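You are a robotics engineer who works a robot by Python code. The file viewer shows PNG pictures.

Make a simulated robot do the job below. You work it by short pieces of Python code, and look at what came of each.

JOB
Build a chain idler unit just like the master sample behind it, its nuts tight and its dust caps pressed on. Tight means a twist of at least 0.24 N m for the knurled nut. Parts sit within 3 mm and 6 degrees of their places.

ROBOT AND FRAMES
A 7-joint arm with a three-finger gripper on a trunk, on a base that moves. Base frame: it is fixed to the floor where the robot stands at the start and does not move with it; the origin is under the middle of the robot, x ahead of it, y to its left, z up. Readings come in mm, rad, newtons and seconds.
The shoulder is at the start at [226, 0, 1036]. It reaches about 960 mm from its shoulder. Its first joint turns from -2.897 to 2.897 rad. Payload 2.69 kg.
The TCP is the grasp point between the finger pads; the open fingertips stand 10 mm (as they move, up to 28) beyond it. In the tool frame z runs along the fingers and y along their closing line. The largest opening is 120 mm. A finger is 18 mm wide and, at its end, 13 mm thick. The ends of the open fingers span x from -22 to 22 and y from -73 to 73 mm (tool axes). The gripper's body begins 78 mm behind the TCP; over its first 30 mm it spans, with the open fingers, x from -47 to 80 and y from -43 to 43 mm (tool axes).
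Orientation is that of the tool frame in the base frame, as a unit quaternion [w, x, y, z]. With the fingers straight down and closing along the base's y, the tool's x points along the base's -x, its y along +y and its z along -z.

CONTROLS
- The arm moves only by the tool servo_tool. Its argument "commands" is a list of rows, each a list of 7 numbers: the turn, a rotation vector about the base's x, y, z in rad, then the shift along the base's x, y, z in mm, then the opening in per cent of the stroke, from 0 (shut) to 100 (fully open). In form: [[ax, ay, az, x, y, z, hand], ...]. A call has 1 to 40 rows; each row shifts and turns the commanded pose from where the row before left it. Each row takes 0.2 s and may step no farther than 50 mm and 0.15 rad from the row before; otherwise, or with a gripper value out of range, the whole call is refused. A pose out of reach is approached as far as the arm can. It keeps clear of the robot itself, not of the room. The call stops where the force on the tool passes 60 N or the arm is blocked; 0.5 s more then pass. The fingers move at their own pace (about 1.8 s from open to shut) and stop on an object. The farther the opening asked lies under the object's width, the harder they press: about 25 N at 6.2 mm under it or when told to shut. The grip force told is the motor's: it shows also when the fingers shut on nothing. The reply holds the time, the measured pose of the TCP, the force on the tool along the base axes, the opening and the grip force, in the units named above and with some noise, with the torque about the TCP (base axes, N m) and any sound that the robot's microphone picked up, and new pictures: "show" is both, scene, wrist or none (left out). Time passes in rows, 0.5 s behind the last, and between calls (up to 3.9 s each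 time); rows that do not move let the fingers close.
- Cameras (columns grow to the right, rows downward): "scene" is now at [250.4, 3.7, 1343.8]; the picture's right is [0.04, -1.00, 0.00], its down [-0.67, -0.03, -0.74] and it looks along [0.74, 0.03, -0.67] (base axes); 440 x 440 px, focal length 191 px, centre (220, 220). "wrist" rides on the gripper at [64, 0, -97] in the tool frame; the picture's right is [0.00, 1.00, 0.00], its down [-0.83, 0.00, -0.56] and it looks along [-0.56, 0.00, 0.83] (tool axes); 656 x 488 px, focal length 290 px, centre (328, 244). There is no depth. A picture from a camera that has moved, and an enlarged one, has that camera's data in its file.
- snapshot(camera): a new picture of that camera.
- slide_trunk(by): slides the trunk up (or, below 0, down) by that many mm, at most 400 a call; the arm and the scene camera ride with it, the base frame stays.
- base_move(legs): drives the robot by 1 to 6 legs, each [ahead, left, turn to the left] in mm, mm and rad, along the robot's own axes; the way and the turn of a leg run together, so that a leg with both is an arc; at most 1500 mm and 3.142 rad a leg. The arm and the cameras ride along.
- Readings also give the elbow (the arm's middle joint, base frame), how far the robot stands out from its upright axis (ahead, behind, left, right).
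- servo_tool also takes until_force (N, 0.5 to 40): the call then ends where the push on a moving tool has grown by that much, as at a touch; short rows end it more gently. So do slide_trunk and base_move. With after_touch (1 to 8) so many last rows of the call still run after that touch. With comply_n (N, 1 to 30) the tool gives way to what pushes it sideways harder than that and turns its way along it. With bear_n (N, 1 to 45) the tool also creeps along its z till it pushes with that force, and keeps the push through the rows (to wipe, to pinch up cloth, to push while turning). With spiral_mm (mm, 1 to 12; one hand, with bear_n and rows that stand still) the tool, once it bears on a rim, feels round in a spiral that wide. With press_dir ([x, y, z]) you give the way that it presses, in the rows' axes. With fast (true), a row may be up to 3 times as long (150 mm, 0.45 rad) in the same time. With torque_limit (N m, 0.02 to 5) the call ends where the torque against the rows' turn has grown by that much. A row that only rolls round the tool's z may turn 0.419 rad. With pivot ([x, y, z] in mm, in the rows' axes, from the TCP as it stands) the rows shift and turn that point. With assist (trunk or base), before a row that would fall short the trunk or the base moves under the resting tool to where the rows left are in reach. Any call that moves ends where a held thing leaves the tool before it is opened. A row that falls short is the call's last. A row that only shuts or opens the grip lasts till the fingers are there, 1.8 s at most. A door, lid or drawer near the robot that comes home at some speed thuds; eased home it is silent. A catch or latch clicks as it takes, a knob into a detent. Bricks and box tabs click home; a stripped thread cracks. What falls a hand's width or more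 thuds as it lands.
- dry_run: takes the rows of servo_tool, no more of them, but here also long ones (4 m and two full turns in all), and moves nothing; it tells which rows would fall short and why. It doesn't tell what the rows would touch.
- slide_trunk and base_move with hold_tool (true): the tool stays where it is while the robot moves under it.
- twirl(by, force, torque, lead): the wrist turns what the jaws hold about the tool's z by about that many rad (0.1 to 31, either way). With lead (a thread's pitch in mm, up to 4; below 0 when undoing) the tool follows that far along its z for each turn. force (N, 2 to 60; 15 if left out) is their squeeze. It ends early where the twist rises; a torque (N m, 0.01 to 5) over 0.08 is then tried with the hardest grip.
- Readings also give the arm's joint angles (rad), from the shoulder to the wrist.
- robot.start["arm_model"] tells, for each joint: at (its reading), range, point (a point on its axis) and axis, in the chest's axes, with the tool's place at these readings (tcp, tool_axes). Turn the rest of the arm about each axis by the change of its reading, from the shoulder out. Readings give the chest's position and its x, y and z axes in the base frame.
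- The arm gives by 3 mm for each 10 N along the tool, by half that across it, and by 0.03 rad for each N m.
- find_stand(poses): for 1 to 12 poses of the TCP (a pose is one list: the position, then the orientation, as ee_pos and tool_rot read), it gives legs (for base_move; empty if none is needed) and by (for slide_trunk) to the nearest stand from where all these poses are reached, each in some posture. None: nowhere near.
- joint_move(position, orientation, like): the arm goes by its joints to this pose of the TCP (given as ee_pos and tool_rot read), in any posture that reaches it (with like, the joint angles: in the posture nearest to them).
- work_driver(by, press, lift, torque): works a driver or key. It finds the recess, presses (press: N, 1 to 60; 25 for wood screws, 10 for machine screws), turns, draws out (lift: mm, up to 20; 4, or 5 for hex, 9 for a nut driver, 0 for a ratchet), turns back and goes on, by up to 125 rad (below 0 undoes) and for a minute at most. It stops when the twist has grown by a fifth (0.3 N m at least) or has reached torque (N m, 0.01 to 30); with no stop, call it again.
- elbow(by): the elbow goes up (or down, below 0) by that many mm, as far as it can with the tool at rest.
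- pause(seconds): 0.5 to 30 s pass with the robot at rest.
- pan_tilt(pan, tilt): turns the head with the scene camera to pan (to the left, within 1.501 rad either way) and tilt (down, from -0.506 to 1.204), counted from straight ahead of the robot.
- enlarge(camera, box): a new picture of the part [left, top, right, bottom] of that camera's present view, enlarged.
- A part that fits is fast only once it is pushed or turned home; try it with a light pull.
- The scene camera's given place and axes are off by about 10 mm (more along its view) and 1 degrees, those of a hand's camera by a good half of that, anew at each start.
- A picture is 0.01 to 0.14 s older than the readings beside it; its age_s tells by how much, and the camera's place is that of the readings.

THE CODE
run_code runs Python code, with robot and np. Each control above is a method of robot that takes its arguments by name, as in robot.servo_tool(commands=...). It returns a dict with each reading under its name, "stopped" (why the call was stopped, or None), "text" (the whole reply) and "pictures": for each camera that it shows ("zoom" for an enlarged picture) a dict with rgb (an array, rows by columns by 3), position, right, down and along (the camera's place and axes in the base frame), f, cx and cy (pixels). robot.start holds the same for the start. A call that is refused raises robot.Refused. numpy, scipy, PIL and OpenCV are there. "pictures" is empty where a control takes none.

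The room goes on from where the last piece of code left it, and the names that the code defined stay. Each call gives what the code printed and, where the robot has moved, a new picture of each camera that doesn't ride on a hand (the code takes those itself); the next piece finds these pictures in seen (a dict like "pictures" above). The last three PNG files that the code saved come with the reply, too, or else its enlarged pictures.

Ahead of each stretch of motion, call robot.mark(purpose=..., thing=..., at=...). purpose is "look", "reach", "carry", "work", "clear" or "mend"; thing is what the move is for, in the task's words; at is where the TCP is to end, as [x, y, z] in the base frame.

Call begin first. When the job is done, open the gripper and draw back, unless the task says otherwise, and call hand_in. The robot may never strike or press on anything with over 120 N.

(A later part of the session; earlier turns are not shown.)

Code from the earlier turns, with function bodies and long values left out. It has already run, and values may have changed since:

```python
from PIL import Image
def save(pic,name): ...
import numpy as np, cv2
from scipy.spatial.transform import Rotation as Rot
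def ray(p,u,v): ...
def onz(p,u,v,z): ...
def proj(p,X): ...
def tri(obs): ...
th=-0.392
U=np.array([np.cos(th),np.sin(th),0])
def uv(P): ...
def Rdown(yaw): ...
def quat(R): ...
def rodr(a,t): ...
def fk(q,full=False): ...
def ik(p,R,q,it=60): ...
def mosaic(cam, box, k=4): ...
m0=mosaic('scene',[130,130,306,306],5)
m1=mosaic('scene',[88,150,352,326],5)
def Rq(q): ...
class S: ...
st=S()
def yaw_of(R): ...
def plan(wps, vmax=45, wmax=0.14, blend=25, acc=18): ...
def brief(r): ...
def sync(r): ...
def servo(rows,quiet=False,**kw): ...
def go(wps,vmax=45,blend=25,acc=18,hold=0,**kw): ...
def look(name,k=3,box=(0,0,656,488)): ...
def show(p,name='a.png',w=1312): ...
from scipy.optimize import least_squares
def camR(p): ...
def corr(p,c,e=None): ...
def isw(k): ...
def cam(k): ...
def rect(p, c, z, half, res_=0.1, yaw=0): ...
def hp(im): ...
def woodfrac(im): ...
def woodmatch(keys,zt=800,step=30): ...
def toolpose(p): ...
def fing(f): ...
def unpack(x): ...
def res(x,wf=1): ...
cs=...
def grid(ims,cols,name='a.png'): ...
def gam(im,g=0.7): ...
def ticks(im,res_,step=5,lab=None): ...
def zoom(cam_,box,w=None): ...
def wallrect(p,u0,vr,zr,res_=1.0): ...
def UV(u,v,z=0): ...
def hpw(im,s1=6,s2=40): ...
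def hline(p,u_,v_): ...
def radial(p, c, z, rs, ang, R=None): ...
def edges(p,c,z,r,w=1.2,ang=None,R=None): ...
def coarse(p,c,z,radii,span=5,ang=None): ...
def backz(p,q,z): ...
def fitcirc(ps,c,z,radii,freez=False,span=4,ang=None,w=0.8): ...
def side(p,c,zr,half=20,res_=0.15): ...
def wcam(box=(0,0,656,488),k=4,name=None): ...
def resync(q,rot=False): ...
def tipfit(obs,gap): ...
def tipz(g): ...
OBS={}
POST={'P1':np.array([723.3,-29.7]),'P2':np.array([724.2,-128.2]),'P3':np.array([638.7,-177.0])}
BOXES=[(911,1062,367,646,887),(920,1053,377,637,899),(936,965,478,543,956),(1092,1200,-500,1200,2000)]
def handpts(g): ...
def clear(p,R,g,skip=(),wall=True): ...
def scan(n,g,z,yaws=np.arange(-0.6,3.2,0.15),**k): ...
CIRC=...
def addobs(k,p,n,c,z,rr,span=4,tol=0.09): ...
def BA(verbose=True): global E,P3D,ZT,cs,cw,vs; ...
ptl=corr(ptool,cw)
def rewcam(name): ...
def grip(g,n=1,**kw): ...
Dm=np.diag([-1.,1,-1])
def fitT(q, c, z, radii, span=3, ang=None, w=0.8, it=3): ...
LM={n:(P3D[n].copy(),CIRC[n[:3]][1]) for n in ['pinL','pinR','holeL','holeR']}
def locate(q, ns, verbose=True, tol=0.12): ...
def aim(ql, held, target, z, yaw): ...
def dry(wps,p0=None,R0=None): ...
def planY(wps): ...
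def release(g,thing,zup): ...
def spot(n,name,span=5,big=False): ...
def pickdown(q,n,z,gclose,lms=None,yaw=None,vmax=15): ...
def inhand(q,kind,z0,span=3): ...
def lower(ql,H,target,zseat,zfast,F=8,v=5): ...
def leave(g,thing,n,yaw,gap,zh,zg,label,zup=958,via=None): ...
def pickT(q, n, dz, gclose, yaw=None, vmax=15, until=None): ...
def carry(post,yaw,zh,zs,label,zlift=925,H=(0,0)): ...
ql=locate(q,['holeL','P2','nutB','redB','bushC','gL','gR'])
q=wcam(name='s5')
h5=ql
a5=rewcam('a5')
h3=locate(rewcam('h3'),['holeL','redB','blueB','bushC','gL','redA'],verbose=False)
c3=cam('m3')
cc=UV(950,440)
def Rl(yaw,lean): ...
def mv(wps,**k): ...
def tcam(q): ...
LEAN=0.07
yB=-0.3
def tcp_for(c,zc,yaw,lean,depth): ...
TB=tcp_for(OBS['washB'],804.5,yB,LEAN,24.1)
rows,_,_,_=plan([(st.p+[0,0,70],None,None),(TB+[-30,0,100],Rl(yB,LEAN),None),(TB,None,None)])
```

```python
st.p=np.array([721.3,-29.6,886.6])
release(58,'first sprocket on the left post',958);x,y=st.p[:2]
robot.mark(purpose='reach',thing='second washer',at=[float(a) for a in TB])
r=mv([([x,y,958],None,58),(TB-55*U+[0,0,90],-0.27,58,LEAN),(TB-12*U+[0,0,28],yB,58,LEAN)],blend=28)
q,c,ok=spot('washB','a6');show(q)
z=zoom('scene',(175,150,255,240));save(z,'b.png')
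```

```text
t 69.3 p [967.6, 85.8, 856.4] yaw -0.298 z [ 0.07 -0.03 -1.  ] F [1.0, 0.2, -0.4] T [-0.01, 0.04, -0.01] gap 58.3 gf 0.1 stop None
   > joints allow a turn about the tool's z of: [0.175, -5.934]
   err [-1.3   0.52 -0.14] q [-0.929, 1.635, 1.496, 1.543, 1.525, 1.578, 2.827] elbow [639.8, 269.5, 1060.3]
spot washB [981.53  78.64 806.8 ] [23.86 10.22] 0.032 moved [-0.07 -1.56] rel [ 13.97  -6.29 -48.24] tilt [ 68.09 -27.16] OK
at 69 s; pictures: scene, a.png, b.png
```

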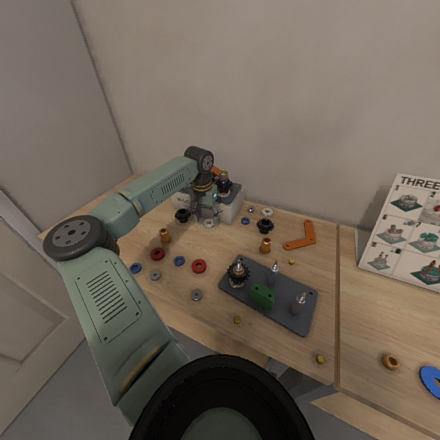

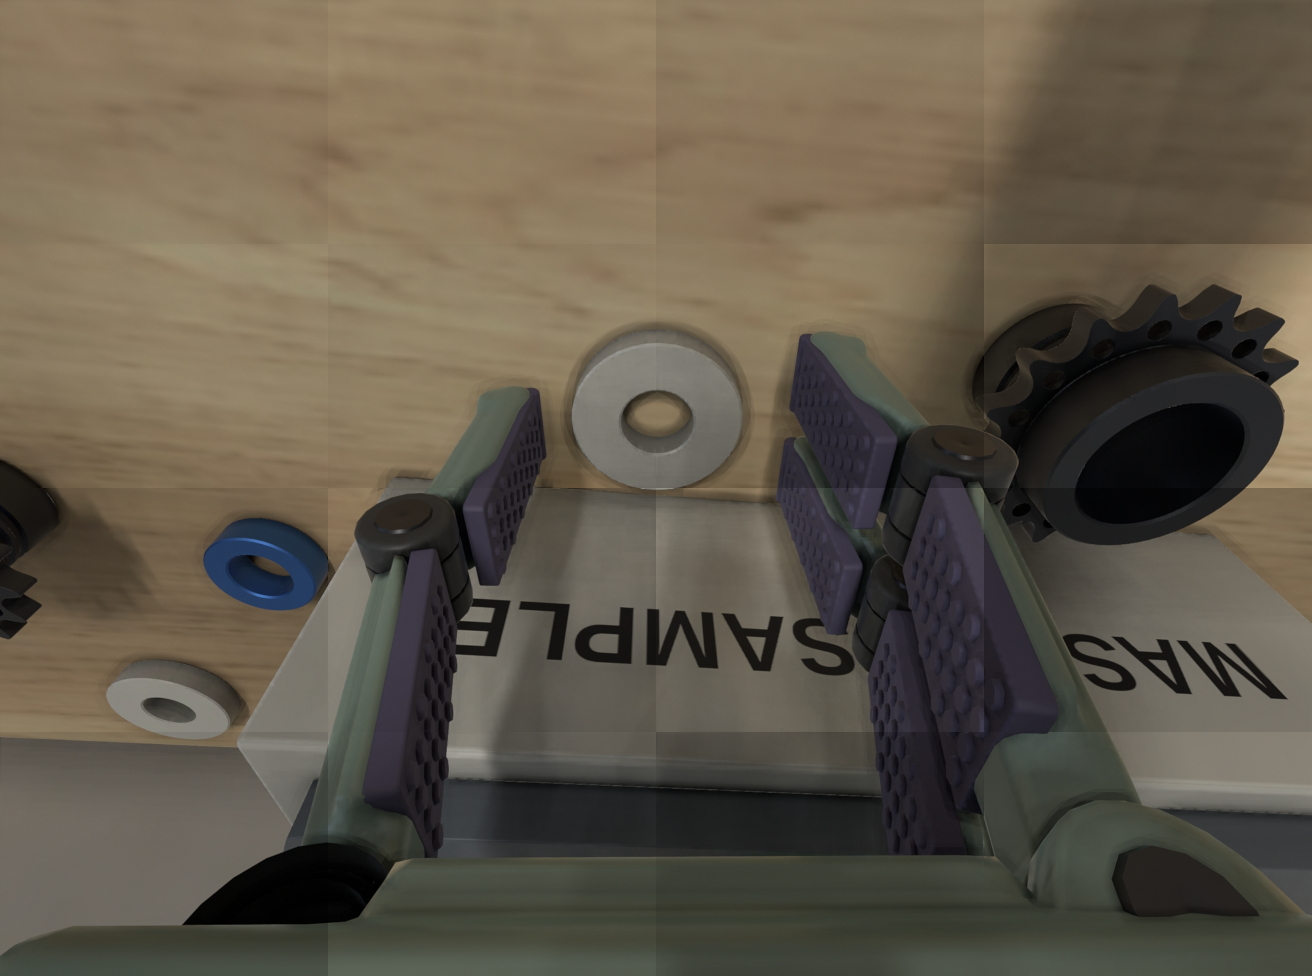

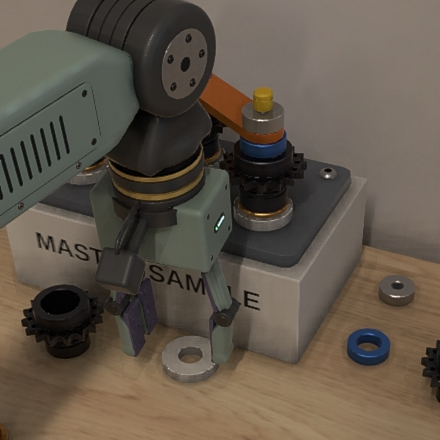

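```python
def pickT(q,n,dz,gclose,yaw=None,vmax=15,until=None,xoff=0.):
    zc,rr=CIRC[n[:3]];c,_,_=fitcirc([q],OBS[n][:2],zc,rr,span=5);M=Rl(0,st.lean)
    h0=M@q['tR'].T@(c-q['tp']);h,r_,e=fitT(q,h0,h0[2],rr,span=1.5)
    tp=(q['tp']+np.array(q['r']['ee_pos'])+[0,1.2,-0.6])/2
    zs=zc-(q['tR']@M.T@h)[2];tp[2]=0.7*zs+0.3*tp[2] if abs(zs-tp[2])<2.5 and rr[0]>12 else tp[2]
    q2=dict(q);q2['position']=q['position']+tp-q['tp']
    c,_,_=fitcirc([q2],c+tp-q['tp'],zc,rr,span=1.5)
    print('hand',tp,'z by size',round(zs,2),'part',c,'rel',c-tp,round(e,3))
    st.p=tp;st.R=q['tR'].copy();yaw=st.yaw if yaw is None else yaw
    k={} if until is None else {'until_force':until}
    o=(xoff-24*np.sin(st.lean))*np.array([np.cos(yaw),np.sin(yaw)])
    r=mv([([c[0]+o[0],c[1]+o[1],zc+dz],yaw,None)],vmax=vmax,acc=10,**k)
    if r['stopped']: return c,r
    r=grip(gclose);OBS.pop(n);LM.pop(n,None)
    return c,r
c,r=pickT(q,'washB',21.8,41,vmax=5,until=6)
q=wcam(box=(164,122,492,366),name='g6');H=inhand(q,'was',-21.8);show(q,'b.png',800)
OBS['P2'];P2o=OBS.pop('P2')
print([(round(float(y),2),*clear(tcp_for(POST['P2'],816.5,y,LEAN,24.1),Rl(y,LEAN),56)) for y in np.arange(-0.9,2.9,0.2)]);OBS['P2']=P2o
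```

```text
hand [967.58  85.96 855.91] z by size 856.12 part [982.06  79.52 806.8 ] rel [ 14.48  -6.44 -49.11] 0.036
t 71.1 p [981.5, 77.5, 828.5] yaw -0.307 z [ 0.07 -0.02 -1.  ] F [-0.3, 0.0, 0.4] T [0.0, -0.06, 0.0] gap 58.3 gf 0.2 stop None
   > joints allow a turn about the tool's z of: [0.0, -5.934]
   err [ 1.04 -2.52 -0.1 ] q [-0.887, 1.606, 1.534, 1.496, 1.562, 1.543, 2.843] elbow [650.7, 260.8, 1048.7]
t 72.2 p [980.5, 79.2, 828.1] yaw -0.307 z [ 0.07 -0.02 -1.  ] F [-0.2, -0.5, 1.8] T [-0.01, 0.01, 0.0] gap 46.7 gf 19.0 stop None
   > mean force: [0.09, 0.47, 0.82]
   > joints allow a turn about the tool's z of: [0.0, -5.934]
in hand [  1.04   0.55 -22.85] [24.03 10.32] 0.048
[(-0.9, 17.0, 'sprP1'), (-0.7, 9.9, 'sprP1'), (-0.5, 6.9, 'sprP1'), (-0.3, 8.9, 'sprP1'), (-0.1, 12.5, 'green0'), (0.1, 3.1, 'green0'), (0.3, -2.0, 'green0'), (0.5, -3.5, 'green1'), (0.7, -1.2, 'green1'), (0.9, -0.5, 'green2'), (1.1, 1.9, 'green0'), (1.3, 0.7, 'green1'), (1.5, -1.2, 'green1'), (1.7, 0.6, 'green2'), (1.9, 5.0, 'green2'), (2.1, 14.0, 'green2'), (2.3, 21.9, 'green2'), (2.5, 23.8, 'sprP1'), (2.7, 17.0, 'sprP1')]
at 72 s; pictures: scene, b.png
```

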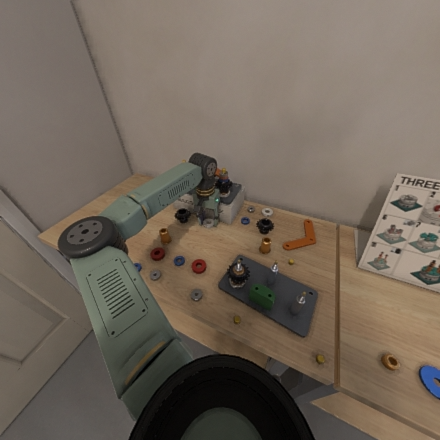

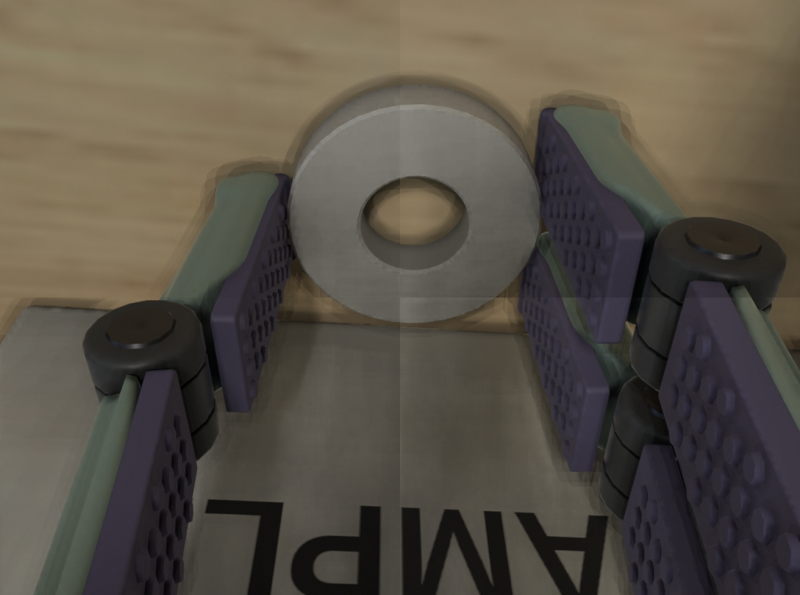

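```python
y2=-0.97;P=POST['P2']-Rot.from_euler('z',y2).apply([H[0],H[1],0])[:2]
robot.mark(purpose='carry',thing='second washer onto the middle post',at=[float(P[0]),float(P[1]),841])
p0=st.p.copy()
r=mv([(p0-15*U+[0,0,45],None,None),([880,0,960],-0.5,None),([P[0],P[1],960],y2,None)],blend=35)
q=wcam(name='h6');show(q);H=inhand(q,'was',H[2]);ql=locate(q,['holeR','holeL','P3','gL','gR','bushC'])
```

```text
t 74.9 p [722.5, -128.3, 958.7] yaw -0.979 z [ 0.05 -0.05 -1.  ] F [0.0, 0.0, -0.7] T [0.02, 0.01, -0.01] gap 46.7 gf 18.5 stop None
   > joints allow a turn about the tool's z of: [0.349, -5.76]
   err [-0.45 -0.84 -1.3 ] q [-0.82, 1.794, 1.182, 2.255, 1.19, 1.663, 2.62] elbow [658.0, 234.7, 1125.6]
in hand [  1.25   0.52 -23.11] [24.03 10.46] 0.102
   holeR [-1.12 -0.6 ] [5.44] 0.037 
   holeL [-1.77 -0.78] [5.5] 0.036 
   P3 [-0.87 -0.65] [9.97] 0.023 
   gL [-0.67 -0.59] [4.38] 0.033 
   gR [-0.69 -0.75] [4.47] 0.049 
   bushC [-0.41  0.53] [10.14] 0.279 SKIP
   pose [ 721.94 -126.89  959.33] shift [0.48 0.63 0.48] tilt [ 48.03 -50.81] yaw -0.9735 res 1.45
at 75 s; pictures: scene, a.png
```

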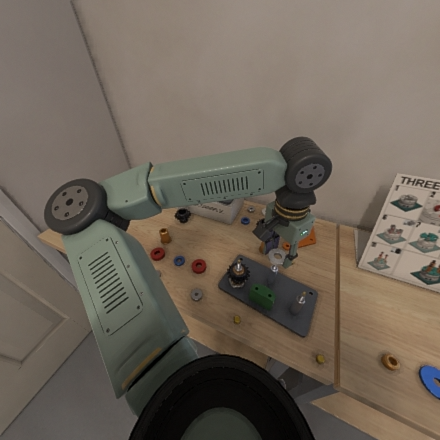

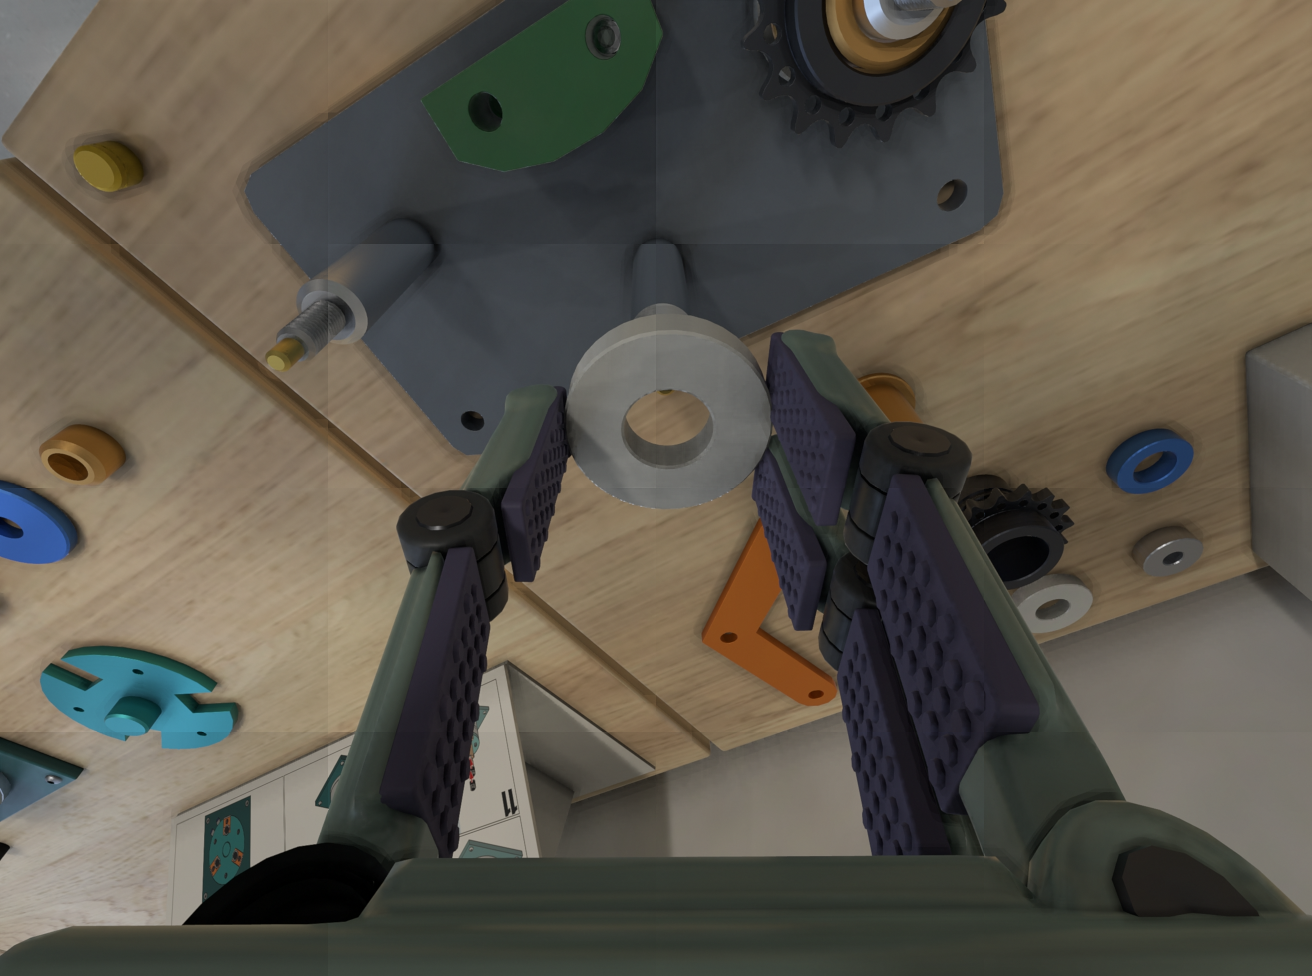

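```python
r=lower(ql,(1.1,0.55),POST['P2'],818.9+22.9,945,F=8)
q=wcam(name='s6');show(q);H=inhand(q,'was',-22.9);print(q['tp'])
```

```text
T [ 722.92 -127.4   840.6 ] corr [ 0.98 -0.51]
t 77.8 p [721.7, -130.7, 912.4] yaw -0.980 z [ 0.03 -0.06 -1.  ] F [-3.1, 1.0, -0.8] T [0.02, 0.11, -0.04] gap 46.7 gf 18.0 stop stopped in row 12: the force on the tool changed by as much as was asked; the commanded pose now lies on the row's line, as far along as the tool got
   > joints allow a turn about the tool's z of: [0.349, -5.76]
   > stopped in row 12: the force on the tool changed by as much as was asked; the commanded pose now lies on the row's line, as far along as the tool got
   err [-1.22 -3.3  71.8 ] q [-0.827, 1.737, 1.295, 2.297, 1.286, 1.595, 2.62] elbow [656.9, 241.0, 1102.5]
in hand [  4.14   0.8  -25.54] [23.99 10.6 ] 0.17
[ 725.07 -128.84  910.78]
at 78 s; pictures: scene, a.png
```

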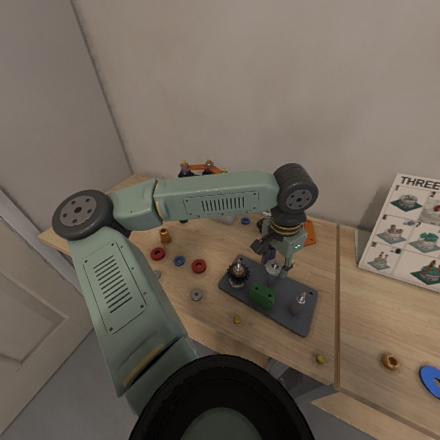

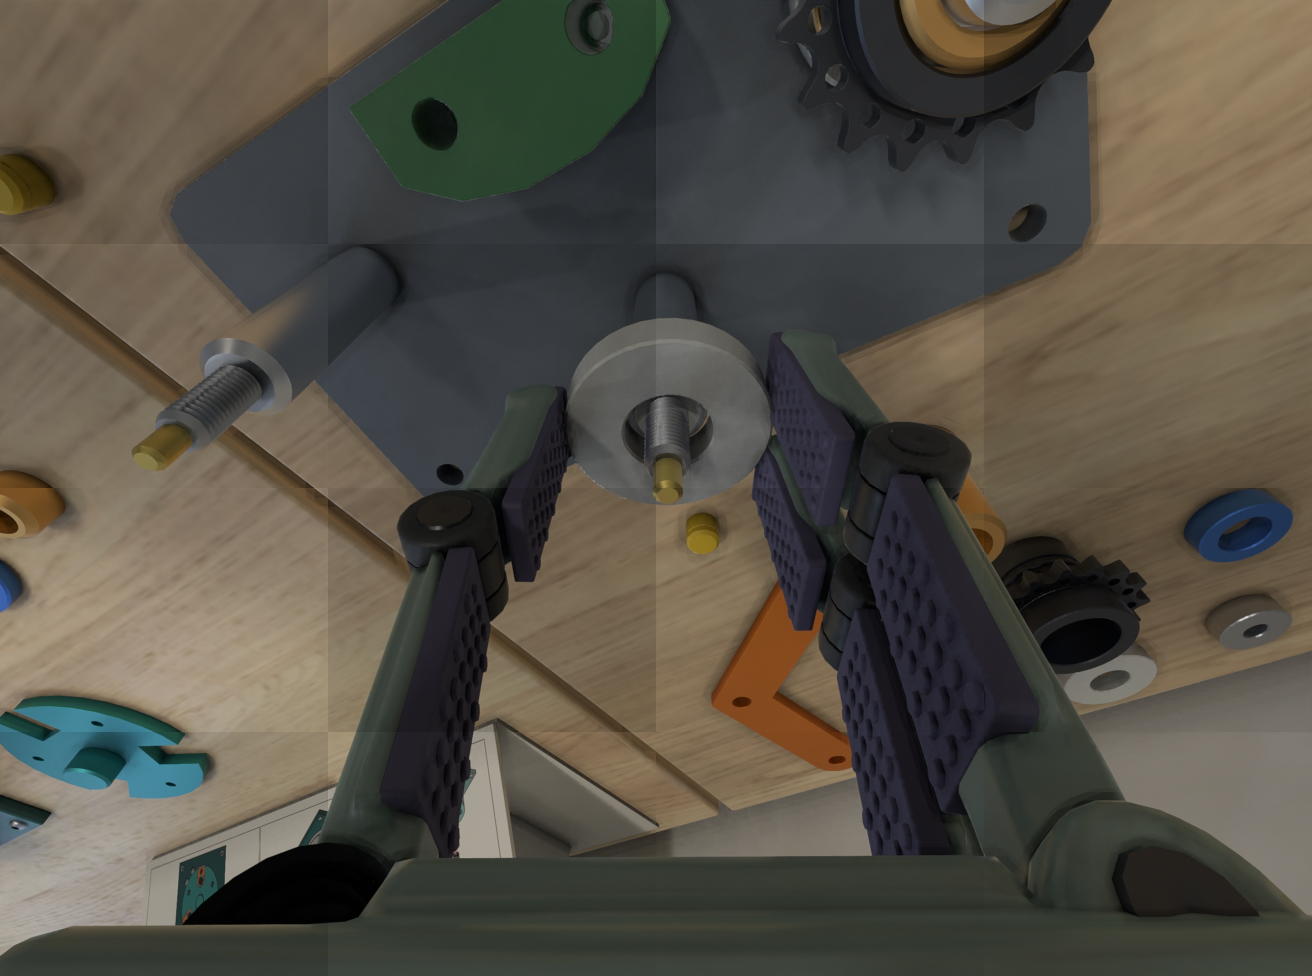

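```python
def fit3(q,h,radii,tilt0=(0,0),ang=None,w=1.0,draw=None):
    # ring with free tilt in the levelled hand frame
    t=tcam(q);x=np.r_[h,tilt0]
    for it,ww in enumerate((2.0,1.2,0.7,0.5)):
        R=Rot.from_rotvec([x[3],x[4],0]).as_matrix();Ed=[(r_,edges(t,x[:2],x[2],r_,ww,ang,R)[0]) for r_ in radii]
        def f(x):
            n=Rot.from_rotvec([x[3],x[4],0]).as_matrix()[:,2];o=[]
            for r_,e in Ed:
                d=t['along']+t['right']*((e[:,:1]-t['cx'])/t['f'])+t['down']*((e[:,1:]-t['cy'])/t['f'])
                P=t['position']+d*(((x[:3]-t['position'])@n)/(d@n))[:,None];o.append(np.linalg.norm(P-x[:3],axis=1)-r_)
            return np.concatenate(o)
        s=least_squares(f,x,loss='cauchy',f_scale=0.15,x_scale=[1,1,1,.03,.03]);x=s.x
    if draw is not None:
        R=Rot.from_rotvec([x[3],x[4],0]).as_matrix();im=gam(q['rgb']).copy();a=np.linspace(0,6.283,60);c=proj(t,x[:3]).astype(int)
        for r_ in radii:
            for u_ in proj(t,x[:3]+np.c_[np.cos(a),np.sin(a),0*a]@R.T*r_): cv2.circle(im,(int(u_[0]),int(u_[1])),1,(255,0,0),-1)
        Image.fromarray(im[max(0,c[1]-300):c[1]+300,max(0,c[0]-300):c[0]+300]).save(draw)
    return x,float(np.median(np.abs(s.fun)))
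x,e=fit3(q,(2,0.5,-23),(24.03,10.3),(0,0.12),draw='a.png');print(x[:3],x[3:]*1000,e)
x0_,e=fit3(rewcam('h6'),(1,0.5,-23),(24.03,10.3),(0,0.0),draw='b.png');print(x0_[:3],x0_[3:]*1000,e)
ql=locate(q,['holeR','holeL','P3','gL','gR'])
print('washer top centre',ql['tp']+ql['tR']@Rl(0,st.lean).T@x[:3],POST['P2'])
```

```text
[  1.89   0.72 -22.86] [-7.21 98.72] 0.04845843022487628
[  1.1    0.65 -22.78] [3.79 0.37] 0.04882273972633655
   holeR [ 1.06 -0.23] [5.44] 0.042 
   holeL [ 0.49 -0.81] [5.51] 0.035 
   P3 [ 1.29 -0.38] [9.93] 0.021 
   gL [ 1.43 -0.78] [4.34] 0.044 
   gR [ 1.44 -0.73] [4.47] 0.052 
   pose [ 723.75 -127.99  911.43] shift [-1.32  0.85  0.64] tilt [ 28.83 -63.44] yaw -0.9742 res 2.1
washer top centre [ 725.16 -129.28  888.56] [ 723.99 -128.  ]
at 78 s; pictures: a.png, b.png
```

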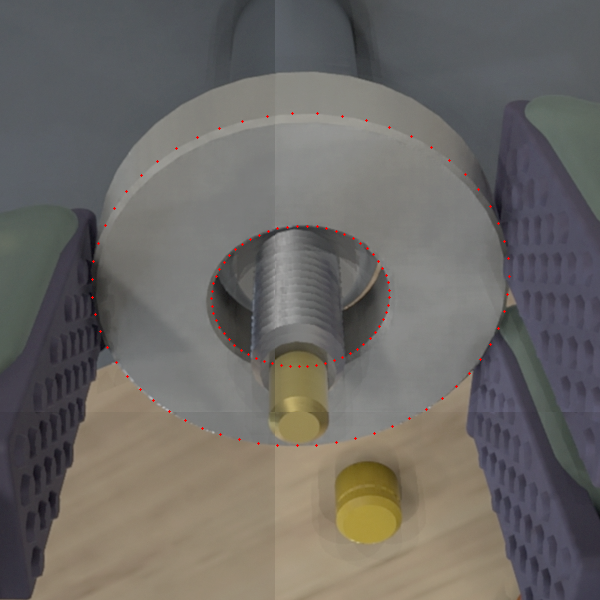

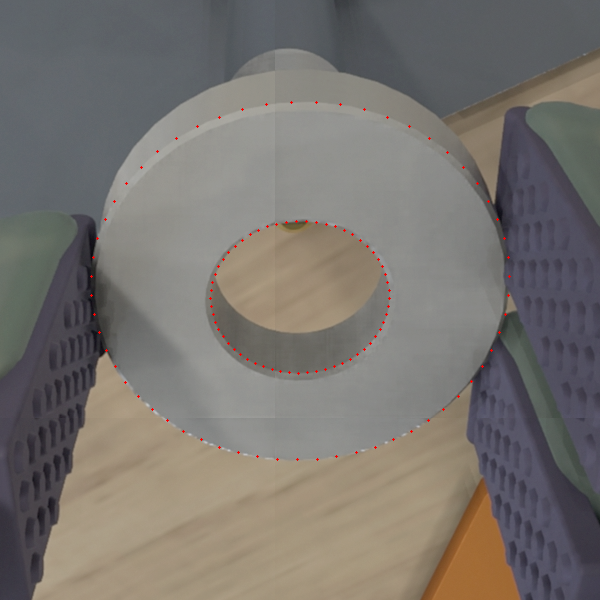

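```python
robot.mark(purpose='mend',thing='second washer: level it on the middle post',at=[719,-121,911])
nrm=Rot.from_rotvec([x[3],x[4],0]).as_matrix()[:,2]
hm=Rl(0,st.lean).T@(x[:3]-4.5*nrm)
L2=0.07+0.092;R2=Rl(st.yaw,L2)
st.p=ql['tp'].copy();st.R=ql['tR'].copy()
T=np.r_[POST['P2'],885.5]-R2@hm;print(T,T-st.p)
r=go([(T,R2,None)],vmax=8,acc=5);st.lean=L2
q=wcam(name='s6b');x,e=fit3(q,Rl(0,L2)@hm+[0,0,4.5],(24.03,10.3),(0,0.0),draw='a.png');print(x[:3],x[3:]*1000,e)
ql=locate(q,['holeR','holeL','P3','gL','gR'])
M=ql['tR']@Rl(0,st.lean).T
print('washer top centre',ql['tp']+M@x[:3],POST['P2'],'normal',M@Rot.from_rotvec([x[3],x[4],0]).as_matrix()[:,2]*1000)
```

```text
[ 721.22 -125.1   912.59] [-2.52  2.89  1.16]
t 78.6 p [721.9, -125.9, 913.1] yaw -0.980 z [ 0.09 -0.14 -0.99] F [-0.7, -0.8, 0.6] T [-0.05, 0.04, 0.0] gap 46.7 gf 18.2 stop None
   > joints allow a turn about the tool's z of: [0.349, -5.76]
   err [ 0.68 -0.8   0.51] q [-0.895, 1.703, 1.262, 2.367, 1.34, 1.546, 2.621] elbow [641.8, 259.4, 1093.7]
[  4.13   0.73 -22.81] [-3.25  5.13] 0.05421616241083704
   holeR [-0.09 -2.5 ] [5.46] 0.037 
   holeL [ 0.06 -2.02] [5.54] 0.036 
   P3 [-0.13 -2.6 ] [10.] 0.033 
   gR [ 0.29 -2.24] [4.49] 0.036 
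   pose [ 721.89 -124.51  912.85] shift [-0.22  2.08 -0.33] tilt [  95.17 -135.6 ] yaw -0.9774 res 2.09
washer top centre [ 724.93 -127.57  890.06] [ 723.99 -128.  ] normal [   0.52   -0.53 1000.  ]
at 79 s; pictures: scene, a.png
```

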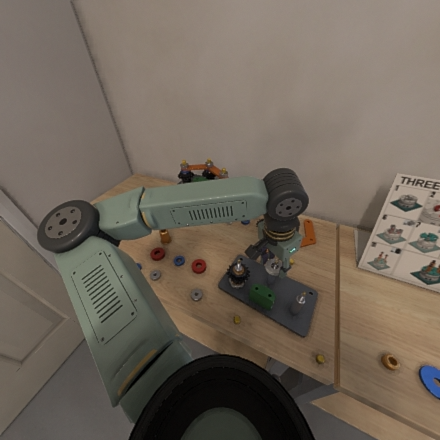

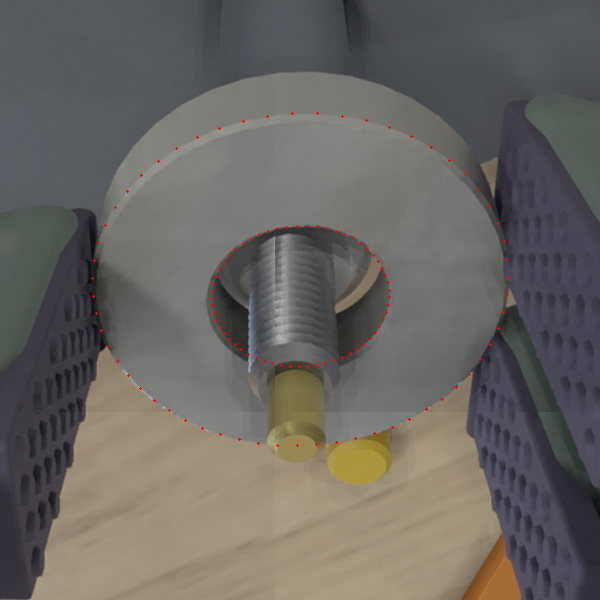

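```python
LOC={}
spec={'h1':['pinL','pinR','holeL'],'s1':['pinL','pinR','holeL'],'h2':['P2','P3'],'s2':['P2','P3'],'a4':['holeL','redB','blueB','P1'],'h3':['holeL','redB','blueB','bushC','gL','redA'],'s3':['holeL','redB','blueB','gL'],'h5':['P2','P3','nutB','redB','gL','gR','holeR','blueB'],'s5':['P2','nutB','redB','gL','gR','blueB'],'h6':['holeR','holeL','P3','gL','gR'],'s6':['holeR','holeL','P3','gL','gR'],'s6b':['holeR','holeL','P3','gR']}
for k in spec: LOC[k]=locate(rewcam(k),spec[k],verbose=False)
tipv={'P1':['s3','s5','a4'],'P2':['h2','s2','h5','s5','s6','s6b'],'P3':['h2','h5','h6','s6','s6b']}
ims=[]
for n,ks in tipv.items():
    for k in ks: ims.append(ticks(gam(rect(LOC[k],POST[n],914.5,7,0.06)),0.06,step=1,lab=k+n))
grid(ims,5)
```

```text
at 79 s; pictures: a.png
```

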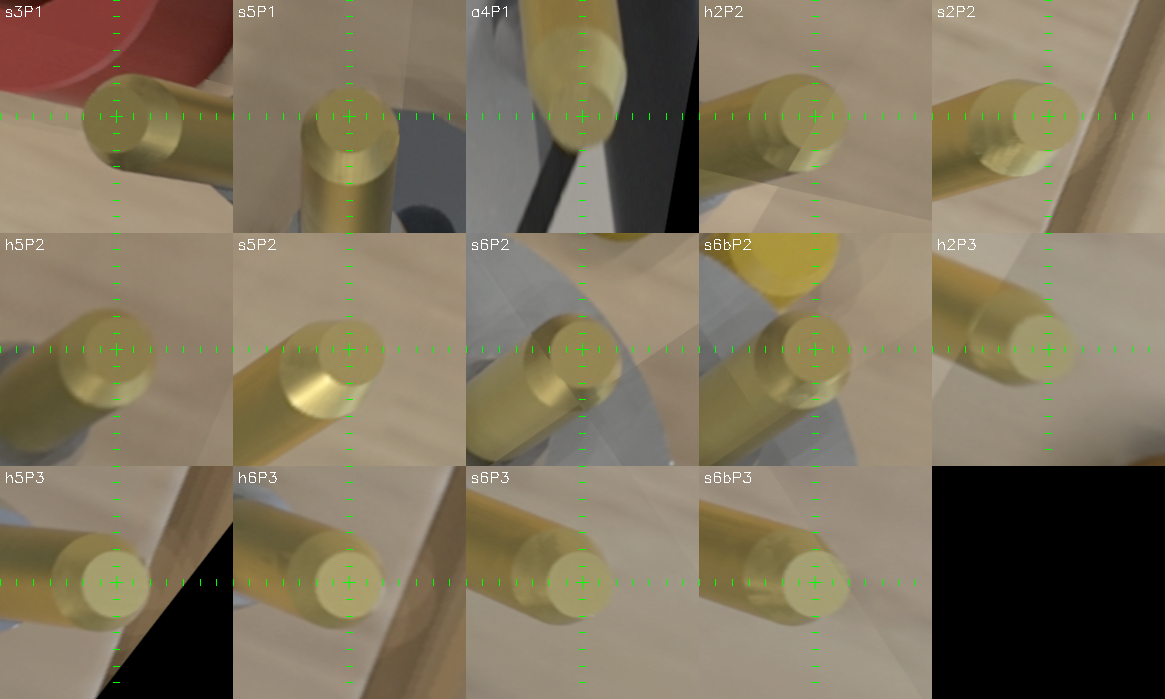

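```python
for n in ['P1','P2','P3']: LM['t'+n]=(np.r_[POST[n],914.4],(2.0,))
robot.mark(purpose='carry',thing='second washer down the middle post',at=[721,-125,841])
st.p=ql['tp'].copy();T=st.p+[-0.94,-0.35,0]
g=st.g/1.2
rows=[[0,0,0,-0.94,-0.35,-0.3,g],[0,0,0,0,0,-1,g],[0,0,0,0,0,-2,g],[0,0,0,0,0,-3,g]]
dz=890.06-6.3-(818.9-1.0);rows+=[[0,0,0,0,0,-(dz-3)/13,g]]*13+[[0,0,0,0,0,-3,g]]
r=servo(rows,until_force=8);st.p=T+[0,0,-6.3-dz]
q=wcam(name='s6c');show(q);print(q['tp'])
```

```text
t 82.5 p [721.9, -126.7, 844.1] yaw -0.980 z [ 0.1  -0.14 -0.99] F [-3.7, -1.4, 4.6] T [0.1, -0.01, 0.08] gap 46.4 gf 18.3 stop None
   > joints allow a turn about the tool's z of: [0.349, -5.585]
[ 720.81 -125.71  842.54]
at 83 s; pictures: scene, a.png
```

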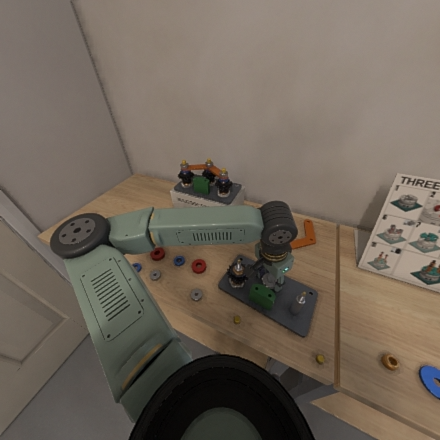

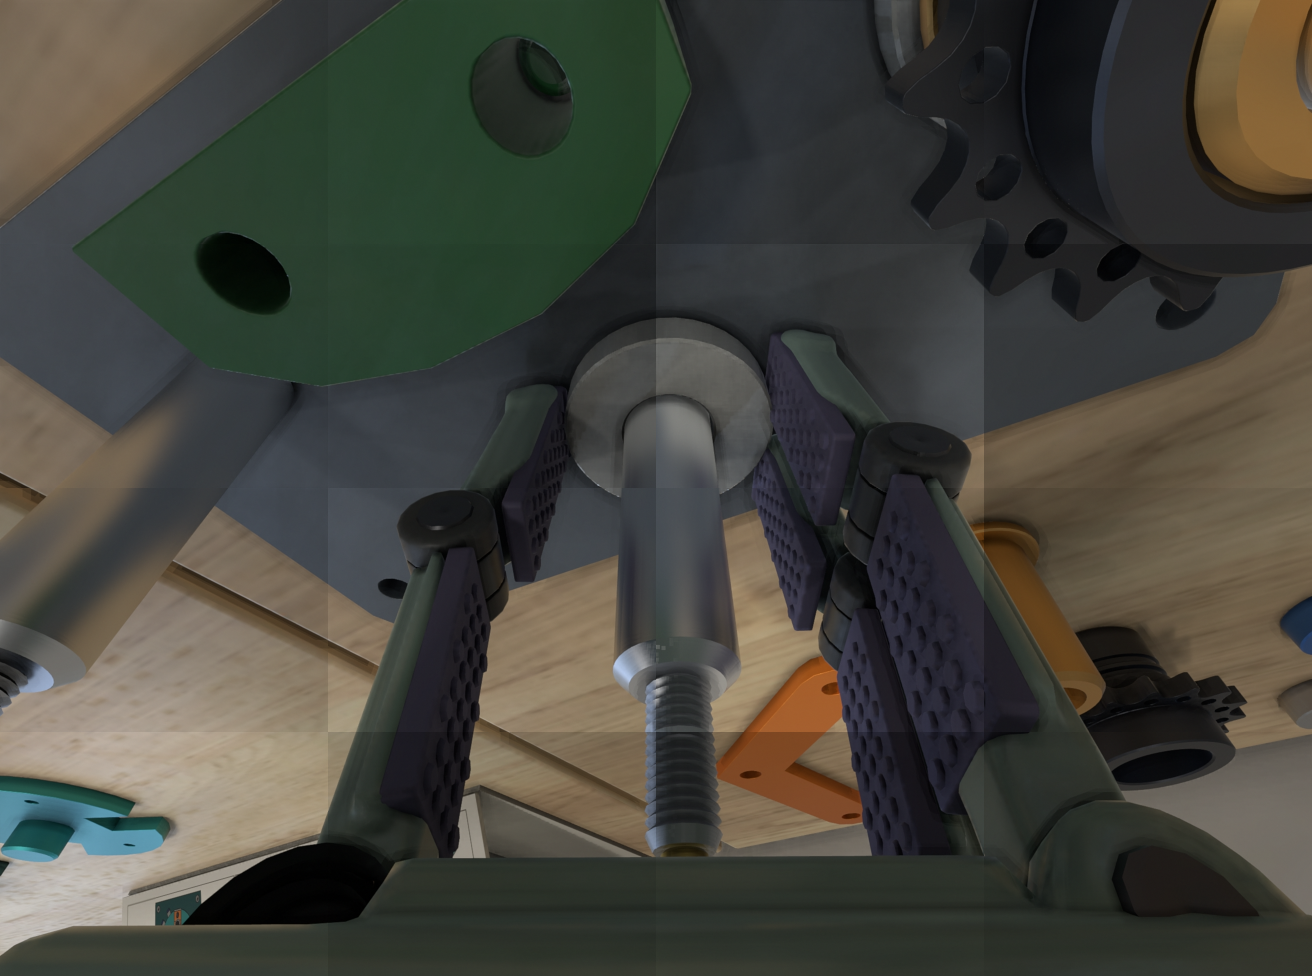

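```python
OBS['washP2']=(*POST['P2'],24,819.4)
def leave(g,thing,n,yaw,gap,zh,zg,label,zup=958,via=None,lean=0.):
    release(g,thing,zup);x,y=st.p[:2]
    c=OBS[n];robot.mark(purpose='reach',thing=label,at=[float(c[0]),float(c[1]),zg])
    d=np.array([x,y])-c[:2];m=np.array(c[:2])+d/np.linalg.norm(d)*12 if via is None else np.array(via)
    return mv([([x,y,zup],None,g),([m[0],m[1],max(min(zup,zh+55),zh+30)],yaw,gap,lean),([c[0],c[1],zh],yaw,gap)],blend=28)
scan('bushC',46,854,np.arange(-0.9,0.7,0.3))
r=leave(55,'second washer on the middle post','bushC',-0.5,46,890,854,'second bronze bushing')
q,c,ok=spot('bushC','a7');show(q)
```

```text
bushC [(-0.9, 19.9, 'sprC'), (-0.6, 28.7, 'sprC'), (-0.3, 37.8, 'sprC'), (-0.0, 44.1, 'P2'), (0.3, 42.5, 'P2'), (0.6, 34.4, 'sprC')]
t 86.0 p [855.8, -132.4, 891.1] yaw -0.505 z [ 0.01  0.   -1.  ] F [0.9, 0.0, 0.3] T [-0.01, 0.02, 0.01] gap 46.1 gf 0.0 stop None
   > joints allow a turn about the tool's z of: [0.524, -5.585]
   err [ 0.29 -2.77  1.1 ] q [-0.661, 1.77, 1.48, 1.864, 1.36, 1.599, 2.436] elbow [694.9, 194.6, 1108.6]
spot bushC [ 856.04 -129.73  850.5 ] [10.24 14.07] 0.018 moved [ 0.53 -0.1 ] rel [  0.77   0.81 -39.86] tilt [4.18 2.44] OK
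at 86 s; pictures: scene, a.png
```

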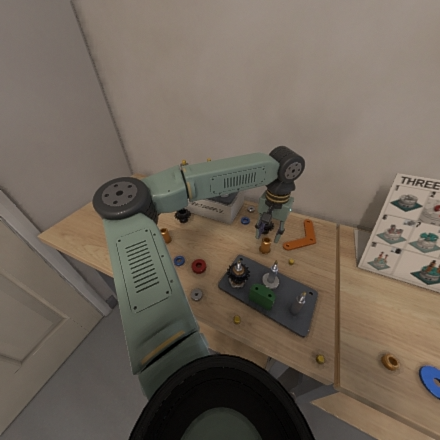

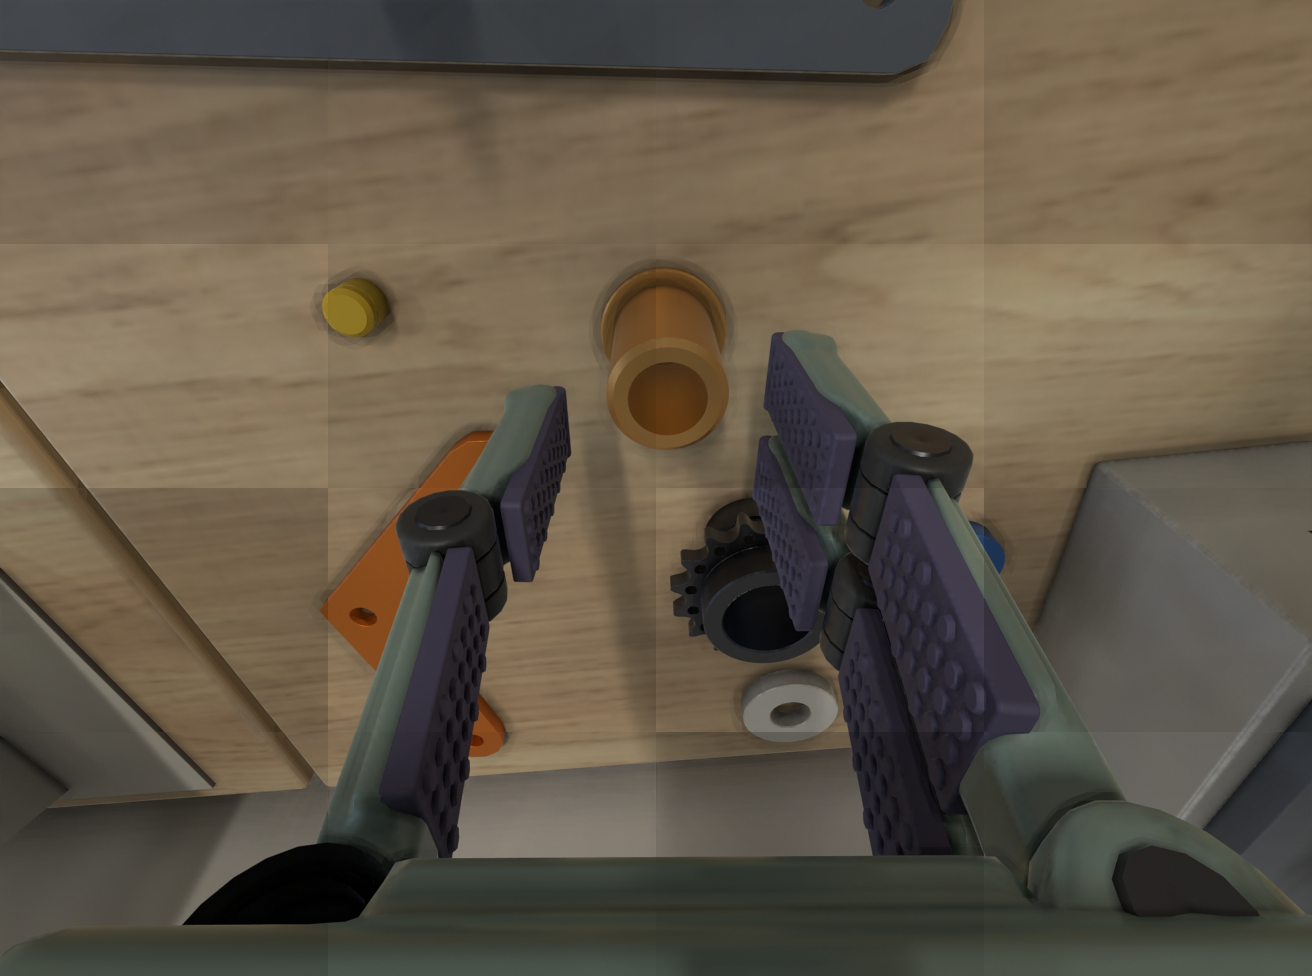

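```python
def plan(wps,vmax=45,wmax=0.14,blend=25,acc=18,vend=None):
    P=[st.p.copy()];Rs=[st.R.copy()];G=[st.g]
    for p,y,g in wps:
        P.append(np.array(p,float));Rs.append(Rs[-1] if y is None else (Rdown(y) if np.isscalar(y) else y));G.append(G[-1] if g is None else g)
    rv=[np.zeros(3)]
    for a,b in zip(Rs[:-1],Rs[1:]): rv.append(rv[-1]+Rot.from_matrix(b@a.T).as_rotvec())
    X=np.c_[np.array(P),np.array(rv),np.array(G)]
    seg=[max(np.linalg.norm(d[:3]),np.linalg.norm(d[3:6])*vmax/wmax,1e-3) for d in np.diff(X,axis=0)]
    s=np.r_[0,np.cumsum(seg)];L=s[-1]
    n=max(int(L/0.25),8);ss=np.linspace(0,L,n)
    D=np.stack([np.interp(ss,s,X[:,k]) for k in range(7)],1)
    for i in range(1,len(s)-1):
        b=min(blend,seg[i-1]*0.5,seg[i]*0.5)
        m=(ss>s[i]-b)&(ss<s[i]+b)
        A=np.array([np.interp(s[i]-b,s,X[:,k]) for k in range(7)]);B=np.array([np.interp(s[i]+b,s,X[:,k]) for k in range(7)])
        t=((ss[m]-s[i]+b)/(2*b))[:,None];D[m]=(1-t)**2*A+2*t*(1-t)*X[i]+t**2*B
    v=np.minimum(vmax,np.minimum(np.sqrt(2*acc*ss+(acc*.4)**2),np.sqrt(1.4*acc*(L-ss)+(acc*.3)**2)))
    if vend: v=np.minimum(v,np.sqrt(vend**2+1.4*acc*np.maximum(0,s[-2]-ss)))
    tt=np.r_[0,np.cumsum(np.diff(ss)/v[1:])];N=int(np.ceil(tt[-1]))
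    sc=np.interp(np.arange(1,N+1)*tt[-1]/N,tt,ss)
    Y=np.stack([np.interp(sc,ss,D[:,k]) for k in range(7)],1)
    rows=[];prev=X[0]
    for y in Y:
        d=y-prev;rows.append([*map(float,d[3:6]),*map(float,d[:3]),float(np.clip(y[6]/1.2,0,100))]);prev=y
    return rows,P[-1],Rs[-1],G[-1]
def go(wps,vmax=45,blend=25,acc=18,hold=0,vend=None,**kw):
    rows,p,R,g=plan(wps,vmax=vmax,blend=blend,acc=acc,vend=vend)
    rows+=[[0,0,0,0,0,0,rows[-1][6]]]*hold
    r=servo(rows,**kw);st.g=g
    if r['stopped']: sync(r)
    else: st.p,st.R=p,R
    print('   err',np.array(r['ee_pos'])-p,'q',r['joint angles'],'elbow',r['elbow'])
    return r
def carry(post,yaw,below,zstop,zs,label,zlift=925,H=(0,0),first=(0,0,0)):
    # below: part's bottom under the TCP; zstop: height of its bottom at the stop
    P=POST[post]-Rot.from_euler('z',yaw).apply([H[0],H[1],0])[:2];x,y=st.p[:2];zh=942+below
    robot.mark(purpose='carry',thing=label,at=[float(P[0]),float(P[1]),float(zs)])
    d=P-[x,y];L=np.linalg.norm(d);m=np.array([x,y])+d*min(0.35,70/L)
    return mv([(np.array([x,y,zlift])+first,None,None),([m[0],m[1],zh],st.yaw*0.65+yaw*0.35,None),([P[0],P[1],zh],yaw,None),([P[0],P[1],zstop+below],yaw,None)],blend=20,vend=13)
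CIRC['bus']=(850.5,(10.2,14.05))
c,r=pickT(q,'bushC',3.5,26.5)
q=wcam(box=(164,122,492,366),name='g7');H=inhand(q,'bus',-3.5)
r=carry('P2',-0.6,56.7,889,876,'second bronze bushing onto the middle post',zlift=935,H=H)
q=wcam(name='h7');show(q);H=inhand(q,'bus',H[2]);ql=locate(q,['holeR','holeL','P3','gL','gR','P1'])
print('bore at',ql['tp']+ql['tR']@Dm@H,POST['P2'])
```

```text
hand [ 855.54 -130.87  890.43] z by size 889.91 part [ 856.33 -130.06  850.5 ] rel [  0.79   0.8  -39.93] 0.008
t 87.2 p [856.1, -130.2, 852.5] yaw -0.505 z [-0.01  0.   -1.  ] F [0.0, 0.1, -0.4] T [-0.01, 0.04, 0.03] gap 46.1 gf 0.0 stop None
   > joints allow a turn about the tool's z of: [0.524, -5.585]
   err [-0.23 -0.14 -1.5 ] q [-0.661, 1.723, 1.541, 1.876, 1.414, 1.557, 2.435] elbow [699.0, 192.6, 1090.3]
t 87.7 p [856.0, -130.3, 852.7] yaw -0.505 z [-0.01  0.   -1.  ] F [-0.6, -0.8, 0.4] T [-0.01, 0.0, -0.01] gap 29.9 gf 9.5 stop None
   > mean force: [0.07, -0.33, -0.24]
   > joints allow a turn about the tool's z of: [0.524, -5.585]
in hand [-0.08  0.79 -2.32] [10.2  14.05] 0.047
t 90.5 p [725.1, -129.4, 945.6] yaw -0.599 z [-0. -0. -1.] F [0.0, -0.4, -2.5] T [0.02, 0.0, 0.0] gap 30.0 gf 12.0 stop None
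   > joints allow a turn about the tool's z of: [0.873, -5.411]
   err [ 1.48 -0.71 -0.1 ] q [-0.796, 1.847, 1.262, 2.222, 1.162, 1.637, 2.262] elbow [657.2, 220.7, 1144.2]
in hand [-0.03  0.78 -2.33] [10.21 14.07] 0.029
   holeR [ 0.35 -1.91] [5.48] 0.034 
   holeL [-0.25 -1.91] [5.5] 0.033 
   P3 [ 0.45 -1.87] [9.98] 0.014 
   gL [ 0.66 -1.68] [4.51] 0.052 
   gR [ 0.62 -2.  ] [4.47] 0.068 
   P1 [ 0.11 -1.98] [10.] 0.018 
   pose [ 724.06 -128.43  946.06] shift [-0.52  1.73  0.3 ] tilt [-2.9  -0.66] yaw -0.5938 res 2.74
bore at [ 724.47 -127.77  943.73] [ 723.99 -128.  ]
at 91 s; pictures: scene, a.png
```

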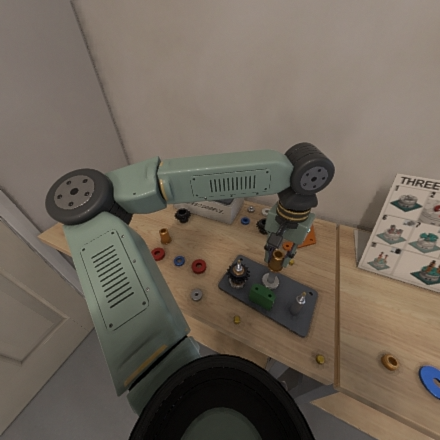

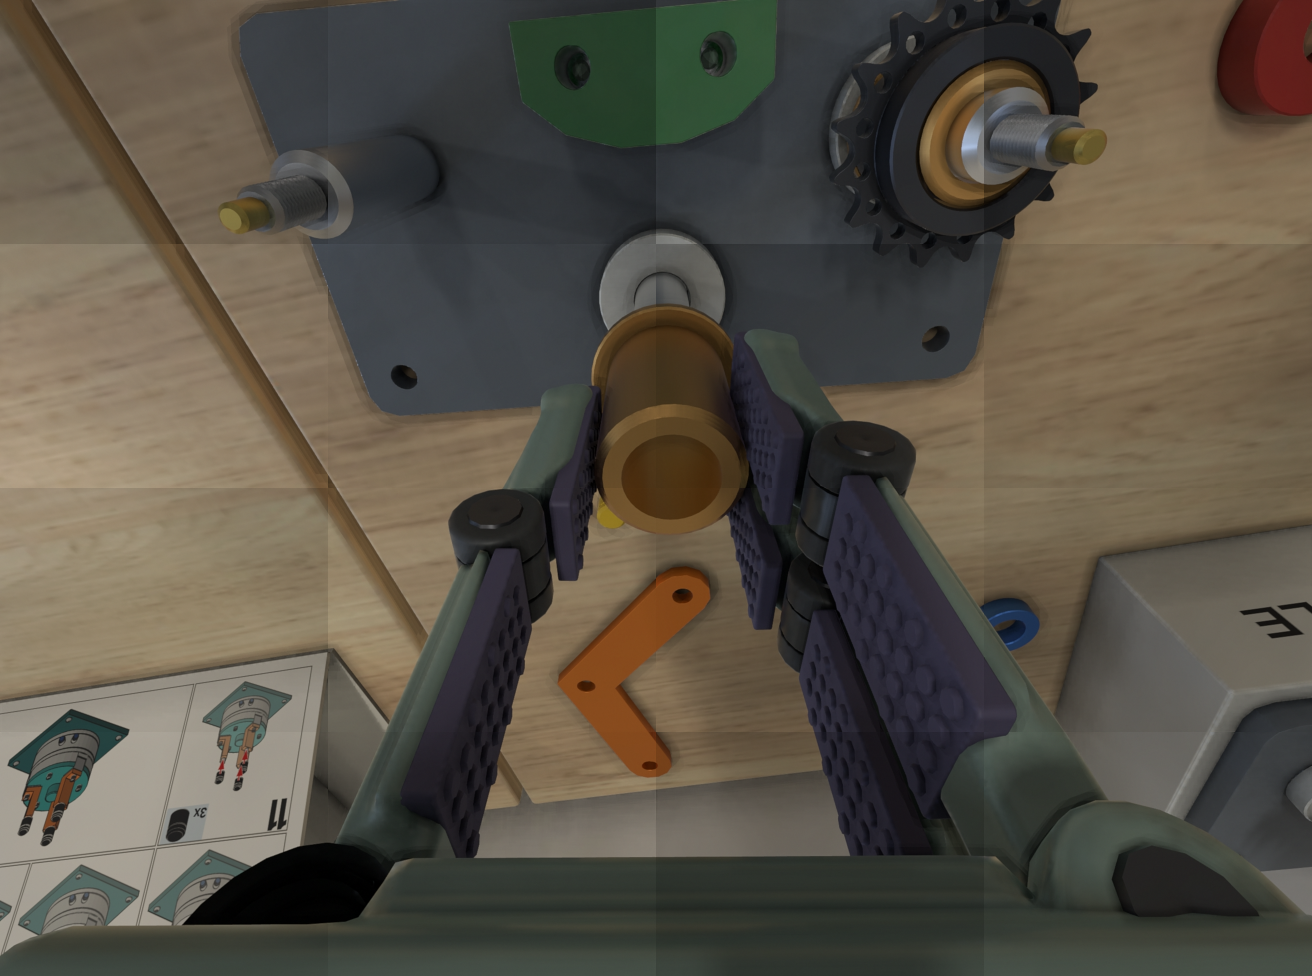

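```python
def insert(ql,dxy,zseat,slow=10,F=8,over=1.0):
    g=st.g/1.2;dz=ql['tp'][2]-zseat+over
    steps=[1.5]+[ (slow-1.5)/3 ]*3 if dz>slow+4 else [1.5]
    rest=dz-sum(steps);n=int(np.ceil((rest-2)/5));steps+=[(rest-2)/n]*n+[2]
    rows=[[0,0,0,0,0,-float(s),g] for s in steps];rows[0][3:5]=[float(dxy[0]),float(dxy[1])]
    r=servo(rows,until_force=F)
    if r['stopped']: sync(r)
    else: st.p=ql['tp']+[dxy[0],dxy[1],-dz]
    return r
def seatcheck(name,kind,z0,lms):
    q=wcam(name=name);show(q);H=inhand(q,kind,z0,span=2);ql=locate(q,lms,verbose=False);print('hand',ql['tp'],'part top',ql['tp']+ql['tR']@Rl(0,st.lean).T@H);return q
r=insert(ql,(-0.7,-0.2),872.6+2.35)
q=seatcheck('s7','bus',-2.3,['holeR','holeL','P3','gL','gR','P1'])
```

```text
t 94.4 p [723.6, -129.3, 876.1] yaw -0.599 z [ 0. -0. -1.] F [-0.8, -1.2, 3.4] T [0.0, -0.01, -0.01] gap 30.1 gf 12.3 stop None
   > joints allow a turn about the tool's z of: [0.698, -5.236]
in hand [-0.32  0.68 -1.56] [10.19 13.91] 0.06
hand [ 723.07 -128.1   875.24] part top [ 723.18 -127.36  873.68]
at 94 s; pictures: scene, a.png
```

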